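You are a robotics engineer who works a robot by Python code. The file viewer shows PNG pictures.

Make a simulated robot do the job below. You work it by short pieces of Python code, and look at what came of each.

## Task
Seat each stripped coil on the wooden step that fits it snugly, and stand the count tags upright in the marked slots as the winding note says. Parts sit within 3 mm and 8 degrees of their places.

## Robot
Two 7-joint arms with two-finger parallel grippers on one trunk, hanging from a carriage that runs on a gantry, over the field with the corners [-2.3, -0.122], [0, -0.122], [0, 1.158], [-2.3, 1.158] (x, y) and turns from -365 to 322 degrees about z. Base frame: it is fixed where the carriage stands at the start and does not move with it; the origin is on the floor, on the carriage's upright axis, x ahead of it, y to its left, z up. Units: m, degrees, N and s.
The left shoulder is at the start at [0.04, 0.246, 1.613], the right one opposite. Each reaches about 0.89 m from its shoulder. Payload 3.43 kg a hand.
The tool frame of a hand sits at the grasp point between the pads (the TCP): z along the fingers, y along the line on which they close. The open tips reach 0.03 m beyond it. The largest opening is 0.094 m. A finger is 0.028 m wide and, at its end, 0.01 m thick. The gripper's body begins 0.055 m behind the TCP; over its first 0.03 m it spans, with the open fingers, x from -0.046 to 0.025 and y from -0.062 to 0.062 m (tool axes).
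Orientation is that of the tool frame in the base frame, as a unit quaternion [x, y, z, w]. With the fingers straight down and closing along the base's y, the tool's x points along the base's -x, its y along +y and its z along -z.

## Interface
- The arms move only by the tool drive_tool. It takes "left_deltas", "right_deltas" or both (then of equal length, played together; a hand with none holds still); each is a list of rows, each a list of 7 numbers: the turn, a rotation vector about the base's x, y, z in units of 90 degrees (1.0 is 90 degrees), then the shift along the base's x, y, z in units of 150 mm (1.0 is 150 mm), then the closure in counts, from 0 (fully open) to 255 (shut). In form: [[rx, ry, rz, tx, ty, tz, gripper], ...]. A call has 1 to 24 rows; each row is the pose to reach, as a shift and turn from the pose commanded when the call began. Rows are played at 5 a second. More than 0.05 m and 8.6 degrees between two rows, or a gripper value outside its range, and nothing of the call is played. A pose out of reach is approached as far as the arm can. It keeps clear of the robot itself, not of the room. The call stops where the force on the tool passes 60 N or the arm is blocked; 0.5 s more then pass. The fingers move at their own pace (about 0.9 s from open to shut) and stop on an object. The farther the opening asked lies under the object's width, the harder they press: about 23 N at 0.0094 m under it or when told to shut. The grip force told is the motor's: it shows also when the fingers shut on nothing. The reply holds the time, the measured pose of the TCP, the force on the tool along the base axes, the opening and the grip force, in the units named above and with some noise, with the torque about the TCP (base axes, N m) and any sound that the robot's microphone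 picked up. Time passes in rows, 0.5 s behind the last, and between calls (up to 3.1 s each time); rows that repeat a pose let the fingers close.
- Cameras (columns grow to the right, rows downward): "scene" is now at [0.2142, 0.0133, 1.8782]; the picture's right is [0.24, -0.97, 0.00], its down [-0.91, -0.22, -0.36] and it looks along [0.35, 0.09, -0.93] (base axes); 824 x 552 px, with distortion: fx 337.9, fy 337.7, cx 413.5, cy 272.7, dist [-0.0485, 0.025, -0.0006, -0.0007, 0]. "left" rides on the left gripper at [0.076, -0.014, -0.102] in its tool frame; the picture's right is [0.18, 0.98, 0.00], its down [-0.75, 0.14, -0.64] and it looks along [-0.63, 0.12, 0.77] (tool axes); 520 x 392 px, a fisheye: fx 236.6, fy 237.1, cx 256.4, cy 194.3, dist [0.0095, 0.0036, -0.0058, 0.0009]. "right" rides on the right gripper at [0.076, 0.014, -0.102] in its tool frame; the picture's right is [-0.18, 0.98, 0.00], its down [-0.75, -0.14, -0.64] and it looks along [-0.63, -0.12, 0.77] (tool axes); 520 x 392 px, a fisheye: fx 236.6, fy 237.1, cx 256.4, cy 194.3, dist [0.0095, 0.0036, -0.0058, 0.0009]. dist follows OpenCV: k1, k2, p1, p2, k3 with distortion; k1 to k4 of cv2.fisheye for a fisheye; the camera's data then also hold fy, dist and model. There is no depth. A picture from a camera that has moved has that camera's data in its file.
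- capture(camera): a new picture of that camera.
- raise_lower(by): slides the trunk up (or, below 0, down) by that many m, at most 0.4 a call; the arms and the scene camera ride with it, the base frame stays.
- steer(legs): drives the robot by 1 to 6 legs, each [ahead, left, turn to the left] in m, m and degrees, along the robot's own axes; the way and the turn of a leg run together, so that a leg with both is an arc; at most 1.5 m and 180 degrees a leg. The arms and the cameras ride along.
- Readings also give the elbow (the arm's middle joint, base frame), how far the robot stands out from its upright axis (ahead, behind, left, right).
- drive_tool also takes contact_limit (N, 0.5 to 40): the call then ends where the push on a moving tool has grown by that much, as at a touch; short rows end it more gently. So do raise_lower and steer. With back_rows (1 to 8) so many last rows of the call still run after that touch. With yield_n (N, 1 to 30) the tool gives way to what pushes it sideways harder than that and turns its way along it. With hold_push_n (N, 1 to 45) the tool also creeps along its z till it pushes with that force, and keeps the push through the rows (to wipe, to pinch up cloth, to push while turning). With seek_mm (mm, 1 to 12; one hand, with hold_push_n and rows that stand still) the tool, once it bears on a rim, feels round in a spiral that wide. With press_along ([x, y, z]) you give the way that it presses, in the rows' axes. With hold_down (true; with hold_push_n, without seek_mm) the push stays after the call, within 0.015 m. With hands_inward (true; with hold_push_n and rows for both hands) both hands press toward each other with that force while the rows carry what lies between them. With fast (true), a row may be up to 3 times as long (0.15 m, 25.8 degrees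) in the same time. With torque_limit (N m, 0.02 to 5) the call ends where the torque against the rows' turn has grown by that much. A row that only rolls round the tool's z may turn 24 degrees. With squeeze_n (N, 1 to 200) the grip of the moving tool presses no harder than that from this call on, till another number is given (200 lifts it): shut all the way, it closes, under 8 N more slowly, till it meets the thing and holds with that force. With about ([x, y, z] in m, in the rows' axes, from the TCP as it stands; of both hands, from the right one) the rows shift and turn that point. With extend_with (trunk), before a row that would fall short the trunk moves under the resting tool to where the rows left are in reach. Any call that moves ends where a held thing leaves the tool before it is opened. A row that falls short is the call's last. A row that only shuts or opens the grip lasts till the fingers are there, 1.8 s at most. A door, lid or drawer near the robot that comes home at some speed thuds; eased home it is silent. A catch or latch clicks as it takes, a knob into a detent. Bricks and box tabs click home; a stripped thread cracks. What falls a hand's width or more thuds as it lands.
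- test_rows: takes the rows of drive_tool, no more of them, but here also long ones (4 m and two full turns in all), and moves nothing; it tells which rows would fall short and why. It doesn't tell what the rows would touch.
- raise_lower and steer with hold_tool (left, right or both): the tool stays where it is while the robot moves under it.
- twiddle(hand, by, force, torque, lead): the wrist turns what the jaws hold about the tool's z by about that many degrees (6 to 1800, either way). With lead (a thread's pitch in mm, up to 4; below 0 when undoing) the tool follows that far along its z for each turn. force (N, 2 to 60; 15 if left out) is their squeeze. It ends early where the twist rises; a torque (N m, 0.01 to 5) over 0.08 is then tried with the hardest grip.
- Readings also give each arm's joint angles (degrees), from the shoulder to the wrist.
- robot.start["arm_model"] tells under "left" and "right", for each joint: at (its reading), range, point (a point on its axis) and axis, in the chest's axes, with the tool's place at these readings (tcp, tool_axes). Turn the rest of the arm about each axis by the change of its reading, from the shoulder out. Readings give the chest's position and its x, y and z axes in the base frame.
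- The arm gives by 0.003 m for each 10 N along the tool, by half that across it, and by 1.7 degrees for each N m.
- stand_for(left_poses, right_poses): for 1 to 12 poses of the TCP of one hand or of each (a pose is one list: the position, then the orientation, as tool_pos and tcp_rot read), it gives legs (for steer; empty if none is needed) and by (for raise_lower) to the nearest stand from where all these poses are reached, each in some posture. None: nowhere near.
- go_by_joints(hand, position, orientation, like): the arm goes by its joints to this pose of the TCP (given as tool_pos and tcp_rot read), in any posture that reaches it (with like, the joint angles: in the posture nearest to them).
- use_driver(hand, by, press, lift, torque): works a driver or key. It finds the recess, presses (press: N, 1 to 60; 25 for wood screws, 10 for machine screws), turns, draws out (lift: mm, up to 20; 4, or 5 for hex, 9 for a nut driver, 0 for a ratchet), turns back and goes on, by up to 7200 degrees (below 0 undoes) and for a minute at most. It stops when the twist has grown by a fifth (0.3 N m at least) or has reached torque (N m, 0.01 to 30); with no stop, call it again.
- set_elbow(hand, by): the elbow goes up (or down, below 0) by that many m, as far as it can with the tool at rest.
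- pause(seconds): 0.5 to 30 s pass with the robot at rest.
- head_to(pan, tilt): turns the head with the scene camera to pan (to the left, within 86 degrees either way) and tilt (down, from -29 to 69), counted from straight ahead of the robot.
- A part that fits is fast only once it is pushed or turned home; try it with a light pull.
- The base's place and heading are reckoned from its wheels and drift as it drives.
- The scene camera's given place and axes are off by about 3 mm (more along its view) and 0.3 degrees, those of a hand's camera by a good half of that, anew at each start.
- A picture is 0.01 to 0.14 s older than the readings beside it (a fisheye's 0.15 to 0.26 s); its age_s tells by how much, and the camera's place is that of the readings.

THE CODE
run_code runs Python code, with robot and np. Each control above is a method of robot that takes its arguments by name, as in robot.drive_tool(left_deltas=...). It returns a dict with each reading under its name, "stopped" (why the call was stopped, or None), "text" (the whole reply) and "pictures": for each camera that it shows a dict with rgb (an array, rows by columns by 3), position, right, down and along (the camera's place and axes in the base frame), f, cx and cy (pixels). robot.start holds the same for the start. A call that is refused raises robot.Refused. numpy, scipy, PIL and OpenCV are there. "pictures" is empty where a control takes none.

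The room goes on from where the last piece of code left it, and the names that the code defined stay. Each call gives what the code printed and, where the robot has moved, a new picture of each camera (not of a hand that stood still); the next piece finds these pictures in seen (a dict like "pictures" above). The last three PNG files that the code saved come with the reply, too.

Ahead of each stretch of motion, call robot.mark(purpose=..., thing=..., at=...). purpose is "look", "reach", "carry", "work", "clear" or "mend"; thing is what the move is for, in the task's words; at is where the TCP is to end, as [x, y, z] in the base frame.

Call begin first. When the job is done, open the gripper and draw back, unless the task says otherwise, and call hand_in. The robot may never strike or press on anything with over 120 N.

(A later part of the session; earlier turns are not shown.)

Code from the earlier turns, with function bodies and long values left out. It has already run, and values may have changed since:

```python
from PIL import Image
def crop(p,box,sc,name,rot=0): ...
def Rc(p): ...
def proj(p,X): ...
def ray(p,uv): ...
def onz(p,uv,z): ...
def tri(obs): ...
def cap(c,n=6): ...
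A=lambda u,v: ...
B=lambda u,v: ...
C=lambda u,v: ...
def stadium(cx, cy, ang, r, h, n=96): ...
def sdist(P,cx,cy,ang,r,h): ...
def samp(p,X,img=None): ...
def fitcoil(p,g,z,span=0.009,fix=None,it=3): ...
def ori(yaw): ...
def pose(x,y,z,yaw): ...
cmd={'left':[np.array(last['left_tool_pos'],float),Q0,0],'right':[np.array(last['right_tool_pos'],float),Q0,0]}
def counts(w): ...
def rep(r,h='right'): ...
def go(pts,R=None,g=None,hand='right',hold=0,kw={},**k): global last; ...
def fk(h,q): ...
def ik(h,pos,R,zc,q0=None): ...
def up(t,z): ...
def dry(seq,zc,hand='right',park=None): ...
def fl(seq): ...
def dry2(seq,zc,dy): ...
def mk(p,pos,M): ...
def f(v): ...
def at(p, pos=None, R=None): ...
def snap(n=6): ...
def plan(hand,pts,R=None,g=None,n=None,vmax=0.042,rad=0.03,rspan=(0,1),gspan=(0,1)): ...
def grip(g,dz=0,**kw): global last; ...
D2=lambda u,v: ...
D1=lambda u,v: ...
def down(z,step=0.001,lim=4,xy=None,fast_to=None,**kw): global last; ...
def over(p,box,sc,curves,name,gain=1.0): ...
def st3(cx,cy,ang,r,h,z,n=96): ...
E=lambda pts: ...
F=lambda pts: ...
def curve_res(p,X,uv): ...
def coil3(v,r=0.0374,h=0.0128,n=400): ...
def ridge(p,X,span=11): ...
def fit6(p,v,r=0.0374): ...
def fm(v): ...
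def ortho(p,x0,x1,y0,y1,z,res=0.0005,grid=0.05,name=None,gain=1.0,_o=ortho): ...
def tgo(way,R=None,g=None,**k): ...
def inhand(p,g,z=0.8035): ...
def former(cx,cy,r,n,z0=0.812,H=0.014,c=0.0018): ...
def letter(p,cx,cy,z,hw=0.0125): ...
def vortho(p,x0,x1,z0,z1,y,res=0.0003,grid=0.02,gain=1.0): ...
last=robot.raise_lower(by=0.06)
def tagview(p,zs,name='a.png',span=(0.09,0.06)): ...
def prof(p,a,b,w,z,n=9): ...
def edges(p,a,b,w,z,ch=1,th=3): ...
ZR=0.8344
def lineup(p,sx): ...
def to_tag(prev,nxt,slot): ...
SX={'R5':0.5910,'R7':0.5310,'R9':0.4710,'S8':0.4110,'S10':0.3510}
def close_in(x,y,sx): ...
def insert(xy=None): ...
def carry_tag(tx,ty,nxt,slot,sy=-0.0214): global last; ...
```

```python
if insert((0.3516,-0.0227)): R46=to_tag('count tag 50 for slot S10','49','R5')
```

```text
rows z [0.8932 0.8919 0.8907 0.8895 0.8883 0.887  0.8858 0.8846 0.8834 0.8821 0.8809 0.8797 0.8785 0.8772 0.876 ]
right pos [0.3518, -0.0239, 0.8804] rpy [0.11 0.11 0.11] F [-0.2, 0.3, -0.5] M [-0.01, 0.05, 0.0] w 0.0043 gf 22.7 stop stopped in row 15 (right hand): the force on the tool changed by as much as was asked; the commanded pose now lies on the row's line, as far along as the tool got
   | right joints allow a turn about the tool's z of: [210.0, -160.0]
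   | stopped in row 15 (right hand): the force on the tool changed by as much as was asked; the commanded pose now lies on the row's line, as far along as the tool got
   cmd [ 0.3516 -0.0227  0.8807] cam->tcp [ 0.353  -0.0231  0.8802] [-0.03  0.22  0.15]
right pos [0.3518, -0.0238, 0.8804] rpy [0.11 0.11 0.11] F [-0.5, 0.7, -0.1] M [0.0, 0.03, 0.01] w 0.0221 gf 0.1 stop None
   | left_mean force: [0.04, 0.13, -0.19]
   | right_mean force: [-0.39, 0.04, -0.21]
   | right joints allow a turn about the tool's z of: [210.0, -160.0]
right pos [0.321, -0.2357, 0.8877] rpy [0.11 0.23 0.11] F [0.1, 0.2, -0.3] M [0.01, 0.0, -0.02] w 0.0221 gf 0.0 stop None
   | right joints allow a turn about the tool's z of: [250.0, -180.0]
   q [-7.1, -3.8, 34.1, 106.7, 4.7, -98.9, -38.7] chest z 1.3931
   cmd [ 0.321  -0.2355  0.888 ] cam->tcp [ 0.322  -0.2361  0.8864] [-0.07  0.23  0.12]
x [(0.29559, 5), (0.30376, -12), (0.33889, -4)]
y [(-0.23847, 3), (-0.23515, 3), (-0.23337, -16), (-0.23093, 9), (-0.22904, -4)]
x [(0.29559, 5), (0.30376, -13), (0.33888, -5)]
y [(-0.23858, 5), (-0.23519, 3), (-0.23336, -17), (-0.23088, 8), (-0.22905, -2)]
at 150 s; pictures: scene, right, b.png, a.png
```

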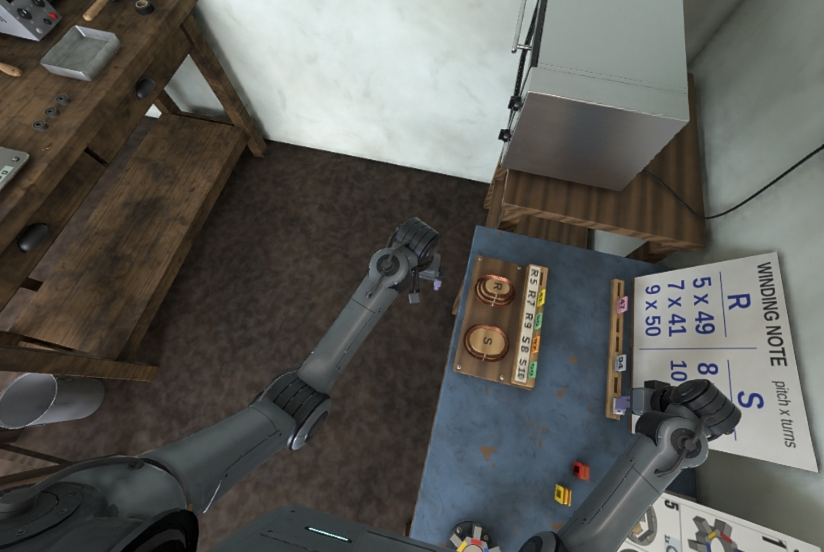

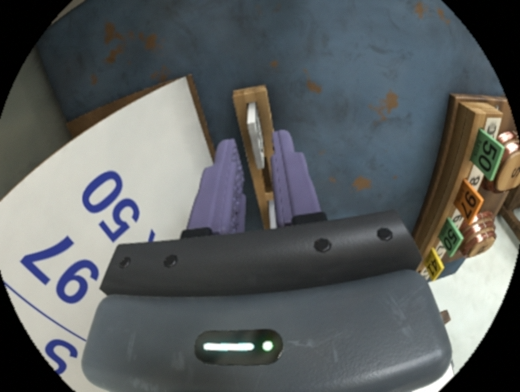

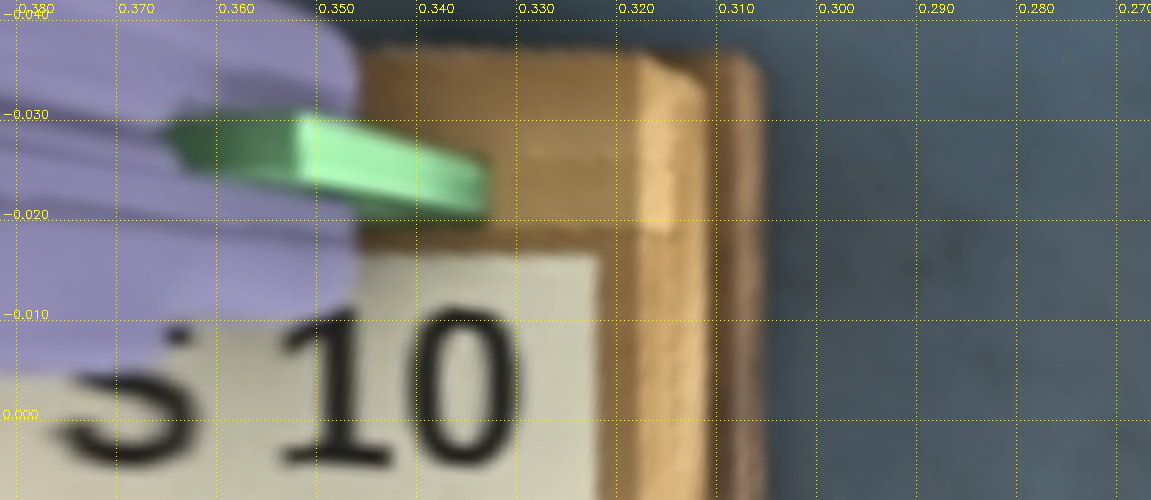

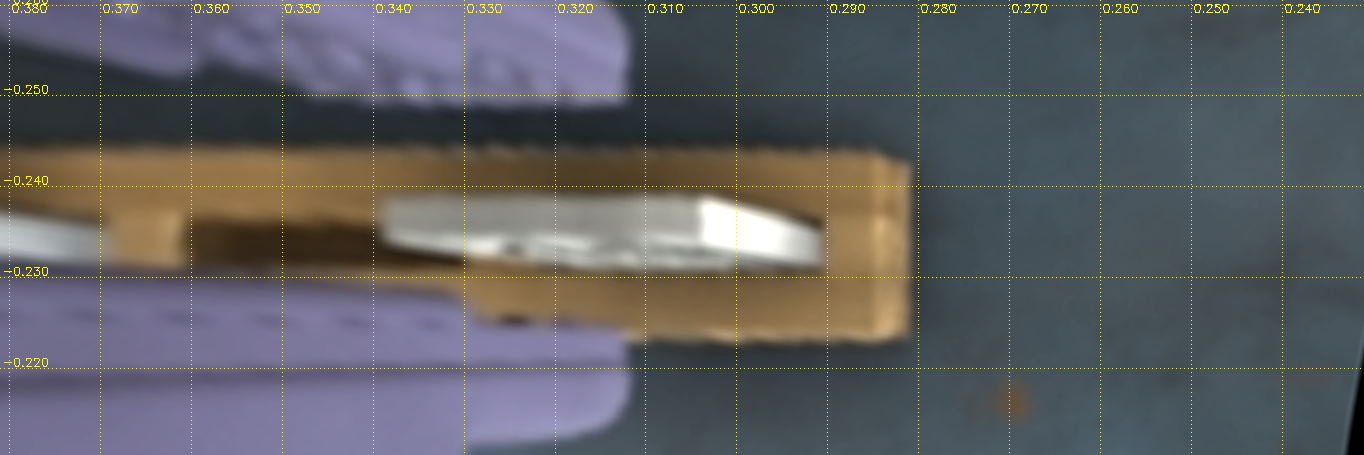

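```python
R47=carry_tag(0.3213,-0.2359,'49','R5',sy=-0.0225)
```

```text
right pos [0.3225, -0.236, 0.8598] rpy [0.11 0.11 0.11] F [-0.1, 0.0, 0.4] M [0.02, -0.03, 0.04] w 0.0221 gf 0.1 stop None
   | right joints allow a turn about the tool's z of: [260.0, -190.0]
right pos [0.3223, -0.2358, 0.8595] rpy [0.11 0.11 0.11] F [0.5, 0.7, 0.2] M [0.01, 0.0, -0.02] w 0.004 gf 22.5 stop None
   | left_mean force: [0.01, 0.14, 0.08]
   | right_mean force: [0.18, 0.01, 0.11]
   | right joints allow a turn about the tool's z of: [260.0, -190.0]
right pos [0.5912, -0.0233, 0.8944] rpy [0.11 0.11 0.11] F [0.4, 0.1, -1.0] M [-0.01, -0.01, 0.02] w 0.004 gf 22.5 stop None
   | right joints allow a turn about the tool's z of: [320.0, -320.0]
   cmd [ 0.5914 -0.0225  0.8944] cam->tcp [ 0.592  -0.0235  0.8942] [-0.08  0.25  0.16]
slot x [(0.51311, 12), (0.52272, -6), (0.52704, 6), (0.53738, -5), (0.5533, -4), (0.55555, -3), (0.57257, -9), (0.57453, 20)]
rail y [(-0.03661, 4), (-0.01581, 9)]
tag x [(0.57179, -8), (0.57368, 24)]
tag y [(-0.02658, 16), (-0.0206, -25), (-0.01855, 7), (-0.01627, 6)]
at 157 s; pictures: scene, right, a.png
```

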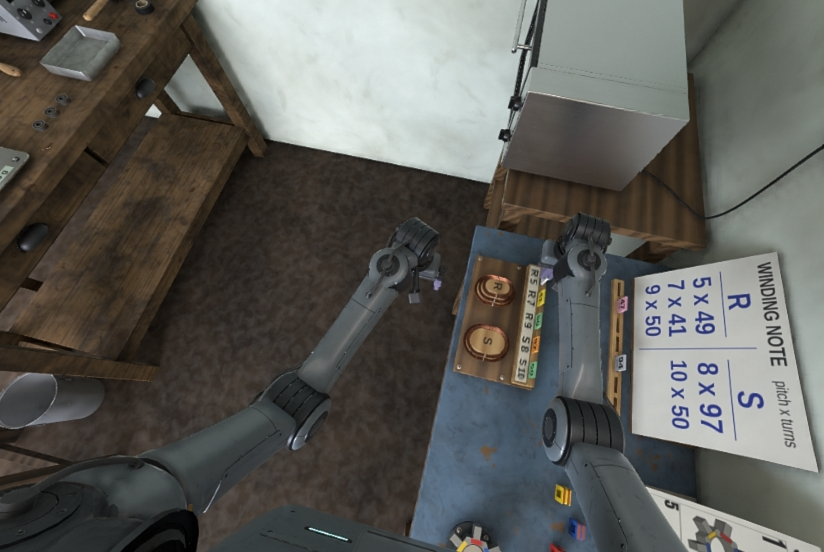

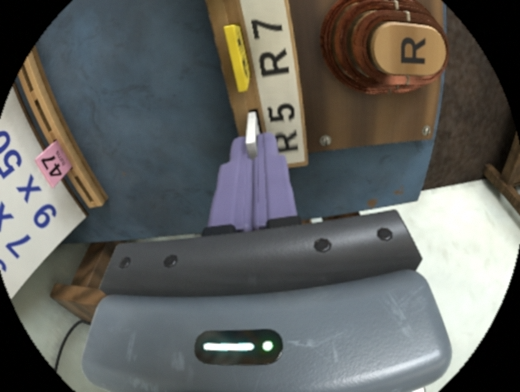

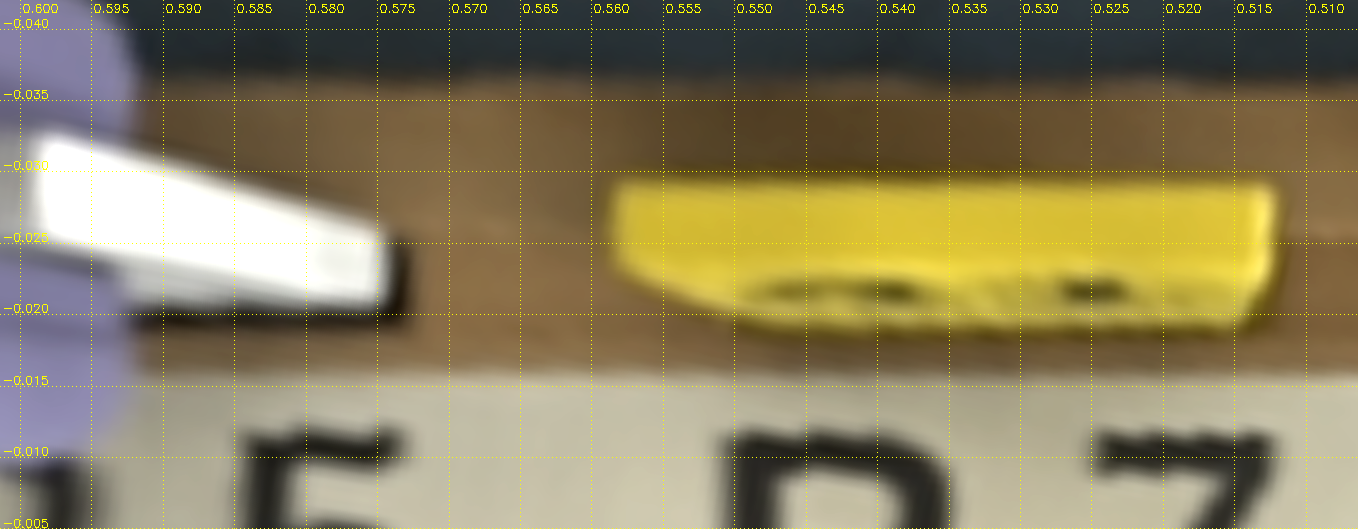

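```python
if insert((0.5914,-0.0218)):
    x,y,z=cmd['right'][0]
    robot.mark(purpose='clear',thing='count tag 49 for slot R5',at=[0.57,-0.15,0.99])
    grip(counts(0.022))
    R48=tgo([(x,y,0.94),(0.57,-0.15,0.99)],ori(0),0,gspan=(0.25,0.6),rad=0.025)
    S48=cap('scene',12); L48=cap('left')
    crop(S48,(440,240,640,430),6,'a.png',90)
    crop(L48,(0,0,140,220),5,'b.png')
    Image.fromarray(np.vstack([vortho(S48,.30,.64,.81,.89,-.0215,res=.00025,gain=1.1),vortho(S48,.30,.64,.79,.87,-.2365,res=.00025,gain=1.1)])).save('c.png')
```

```text
rows z [0.8932 0.8919 0.8907 0.8895 0.8883 0.887  0.8858 0.8846 0.8834 0.8821 0.8809 0.8797 0.8785 0.8772 0.876 ]
right pos [0.5911, -0.0229, 0.8802] rpy [0.11 0.11 0.11] F [0.3, -0.3, -0.5] M [0.0, 0.02, 0.05] w 0.004 gf 23.3 stop stopped in row 14 (right hand): the force on the tool changed by as much as was asked; the commanded pose now lies on the row's line, as far along as the tool got
   | right joints allow a turn about the tool's z of: [310.0, -320.0]
   | stopped in row 14 (right hand): the force on the tool changed by as much as was asked; the commanded pose now lies on the row's line, as far along as the tool got
   cmd [ 0.5914 -0.0218  0.8806] cam->tcp [ 0.5924 -0.0234  0.8801] [-0.01  0.3   0.13]
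right pos [0.591, -0.0229, 0.8801] rpy [0.11 0.11 0.11] F [0.1, -0.5, 0.1] M [-0.01, -0.03, -0.01] w 0.022 gf 0.1 stop None
   | left_mean force: [0.02, 0.09, 0.03]
   | right_mean force: [-0.15, -0.02, 0.11]
   | right joints allow a turn about the tool's z of: [310.0, -320.0]
right pos [0.5706, -0.1511, 0.9883] rpy [ 0.11 -0.23  0.11] F [-0.6, -0.7, -1.6] M [0.01, -0.19, 0.05] w 0.0938 gf 0.1 stop None
   | right joints allow a turn about the tool's z of: [0.0, -210.0]
   q [29.4, 11.3, -3.5, 74.5, 41.2, -107.7, -42.1] chest z 1.3931
   cmd [ 0.57 -0.15  0.99] cam->tcp [ 0.5706 -0.1512  0.9871] [ 0.12 -0.12  0.19]
at 164 s; pictures: scene, right, a.png, b.png, c.png
```

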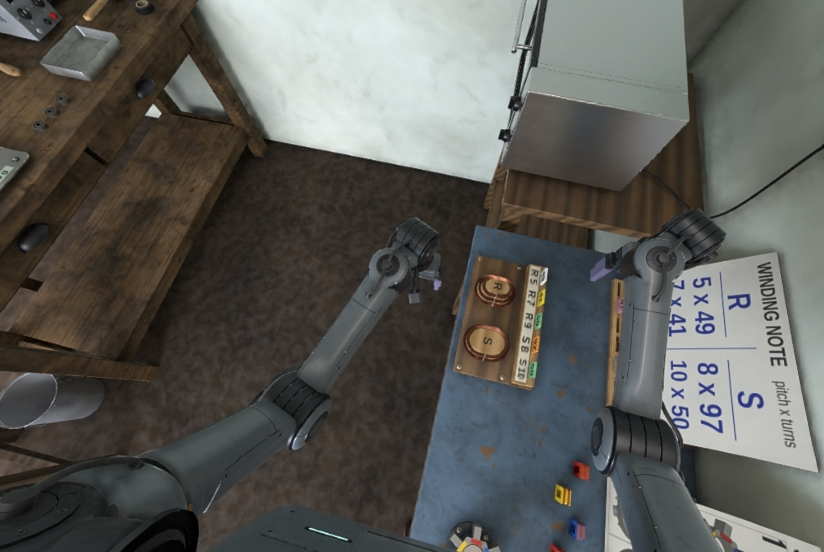

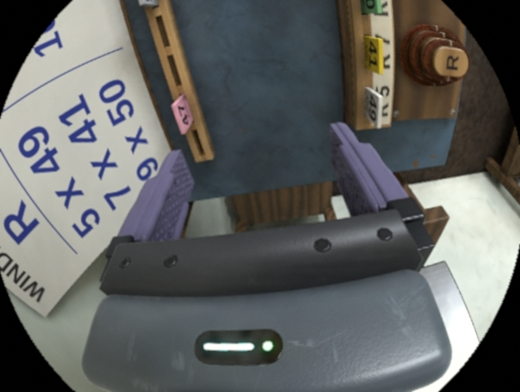

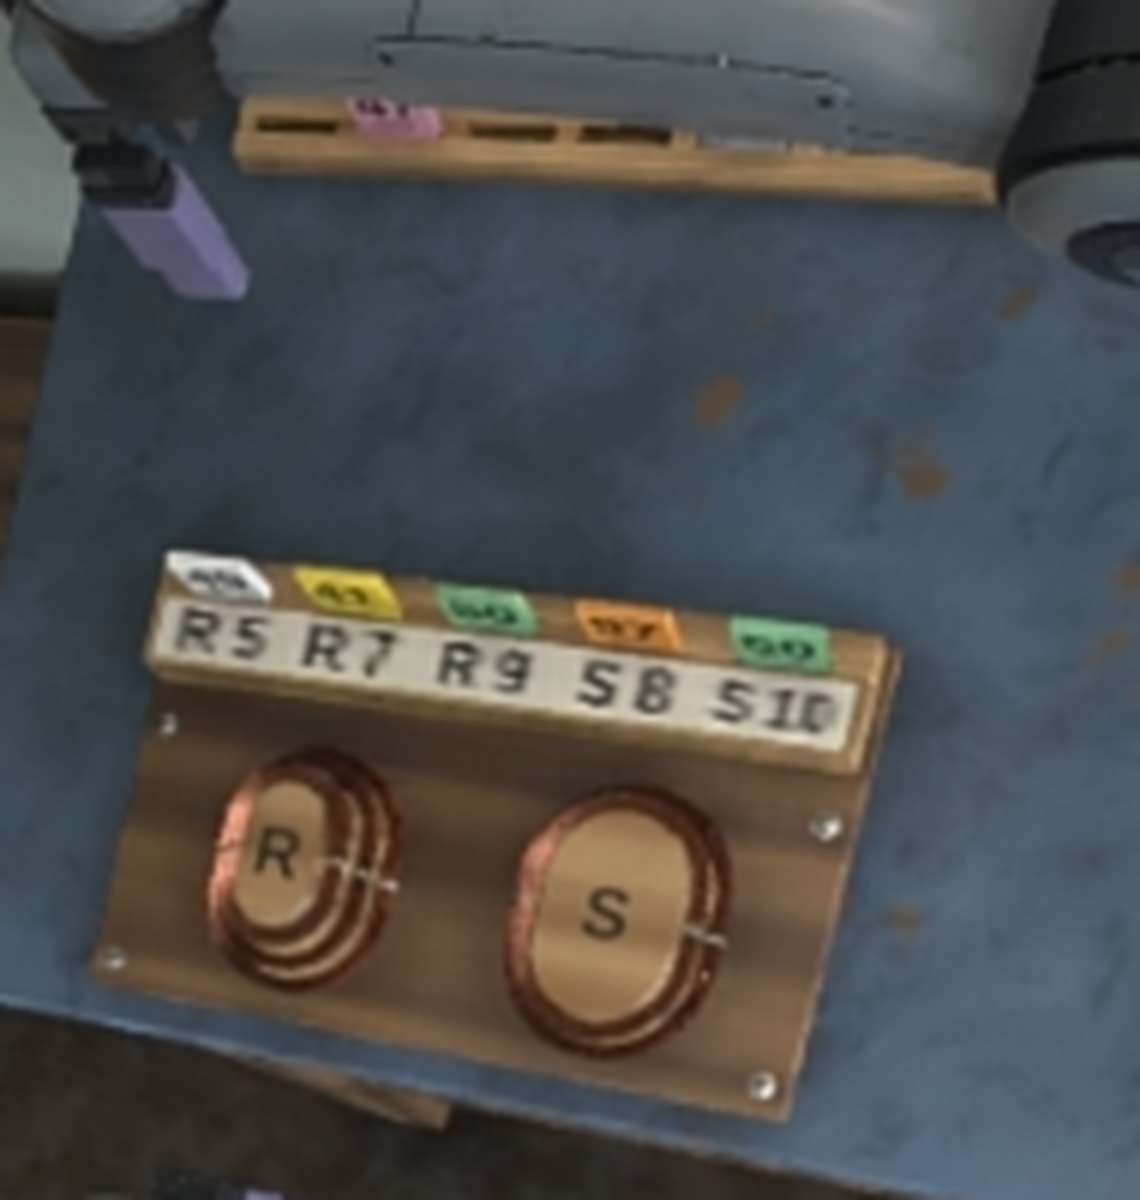

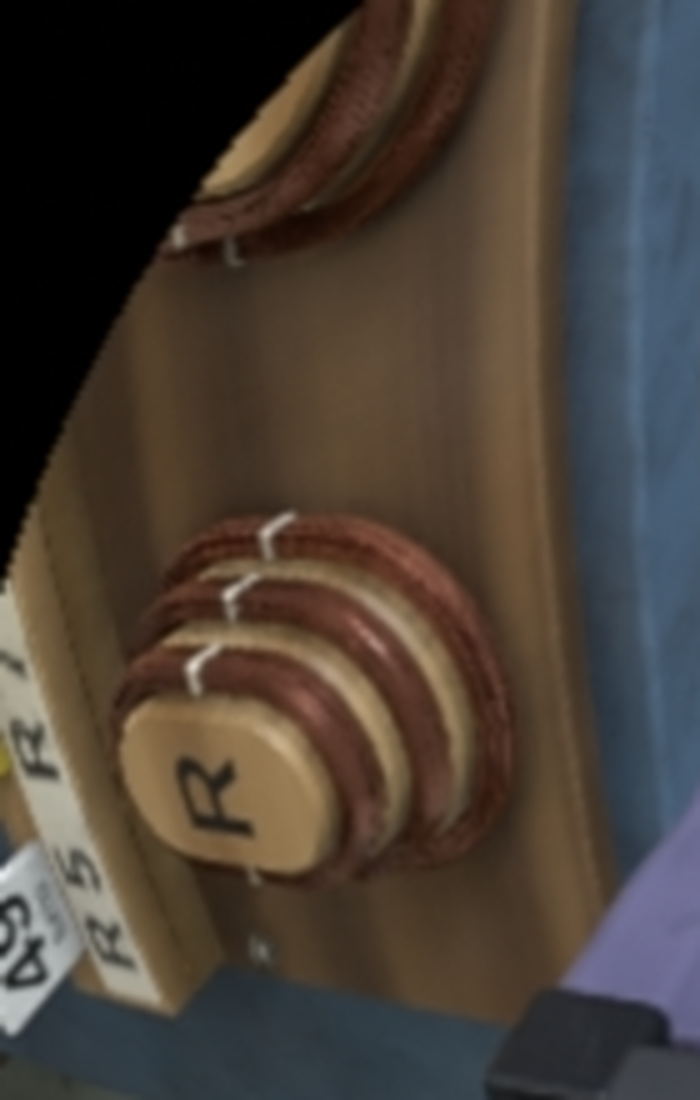

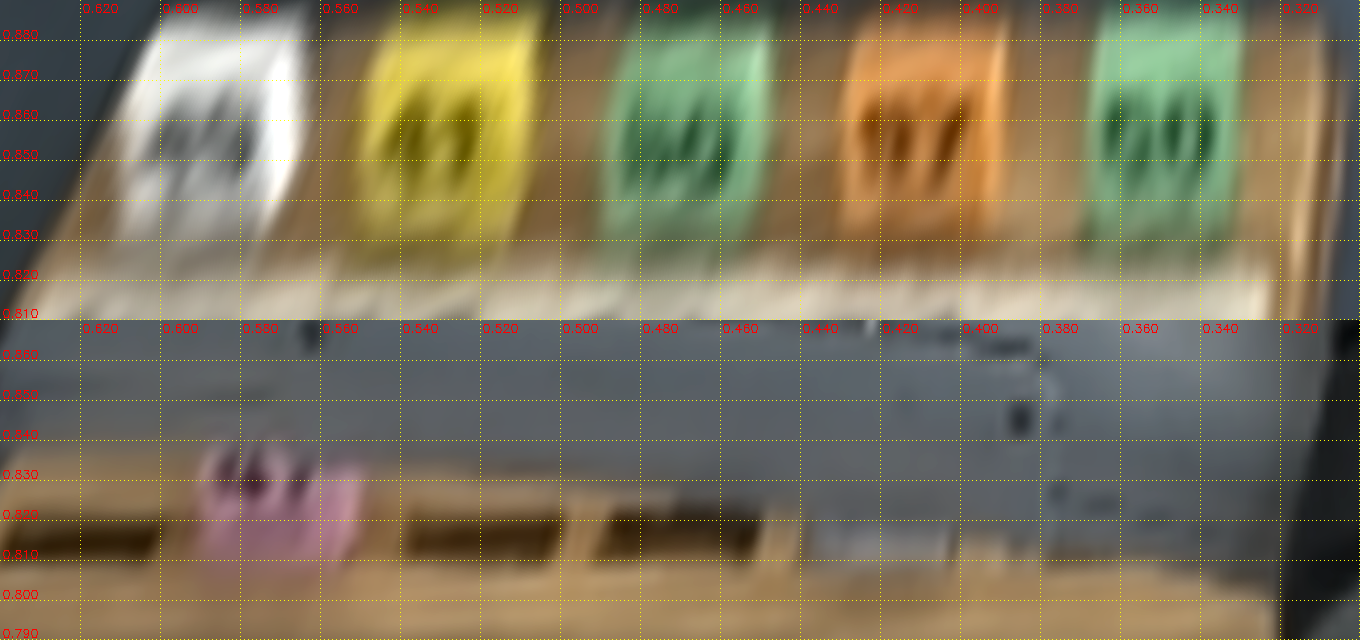

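```python
robot.mark(purpose='clear',thing='right hand, wrist unbent',at=[0.60,-0.15,0.965])
R49=tgo([(0.60,-0.15,0.965)])
print(last['left_wrist_force'],last['left_moment'],last['left_width'])
S49=cap('scene',10); crop(S49,(440,240,660,430),5,'a.png',90)
```

```text
right pos [0.6009, -0.1504, 0.9633] rpy [-0.11  0.11 -0.  ] F [-0.4, 0.0, -0.8] M [-0.01, -0.02, -0.02] w 0.0938 gf 0.1 stop None
   | right joints allow a turn about the tool's z of: [260.0, -230.0]
   q [35.0, 7.5, 0.5, 62.0, 38.4, -99.4, -42.5] chest z 1.3931
   cmd [ 0.6   -0.15   0.965] cam->tcp [ 0.6011 -0.1522  0.9633] [-0.08  0.19  0.02]
[-0.8, 0.4, -0.8] [-0.02, -0.02, 0.0] 0.0941
at 166 s; pictures: scene, right, a.png
```

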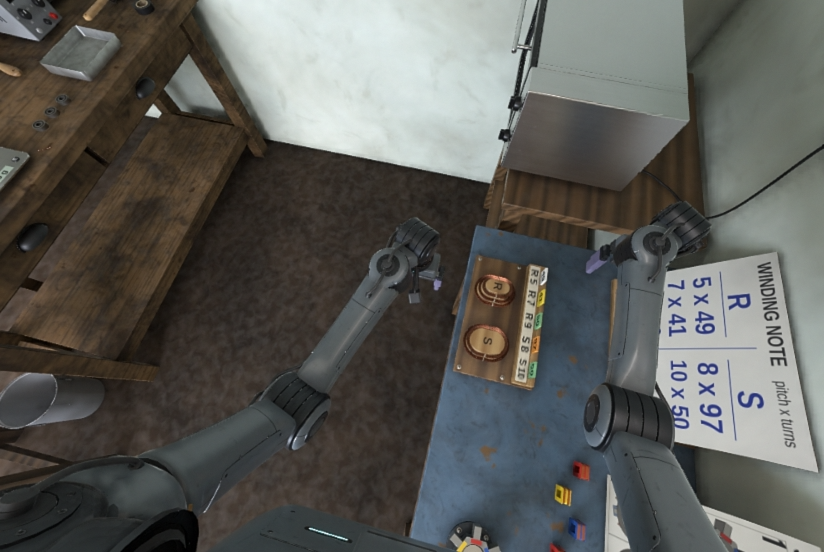

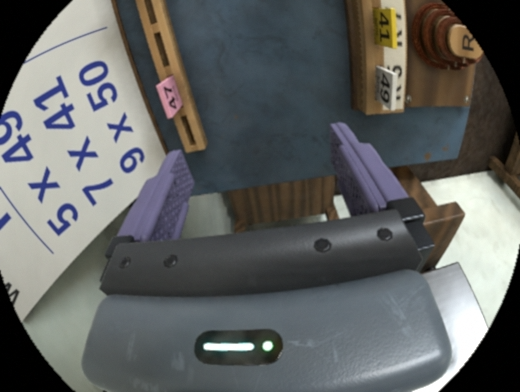

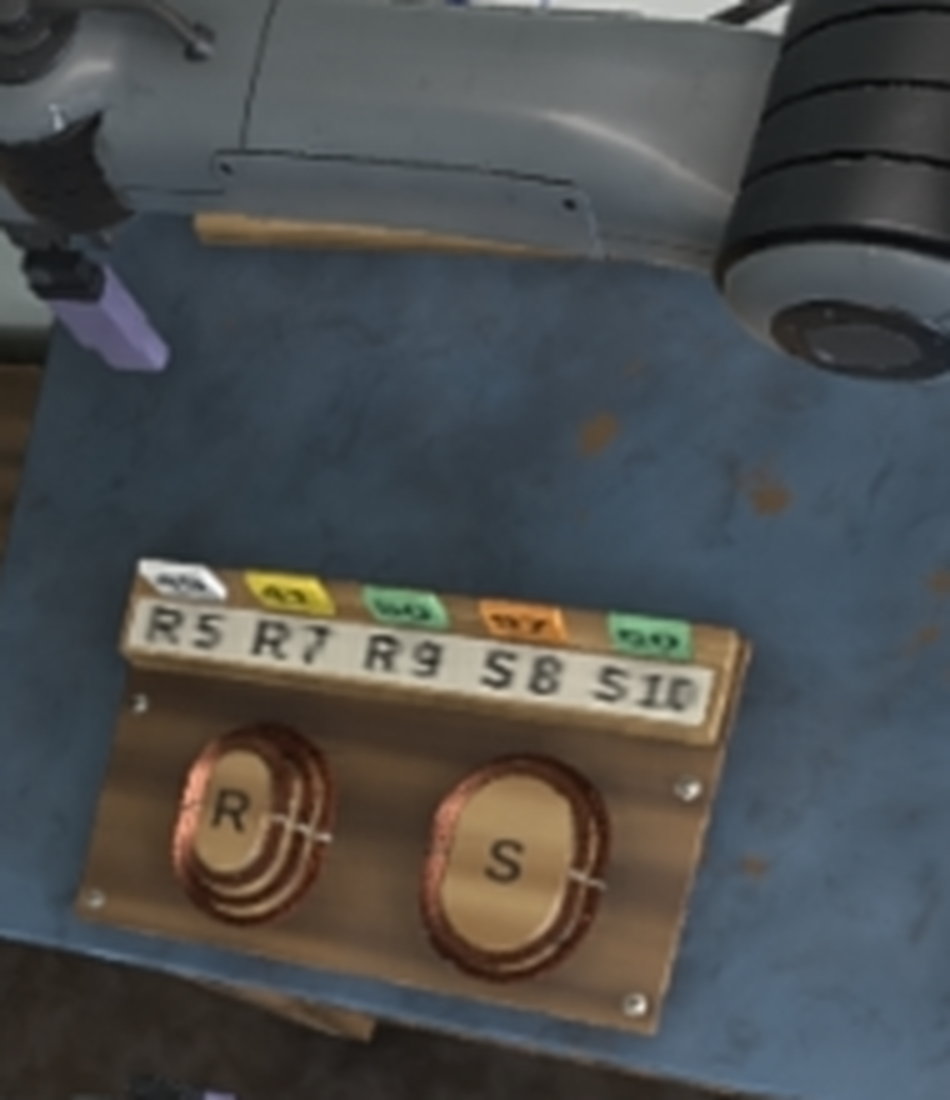

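Request:
hand_in()

```text
Handed in.
```

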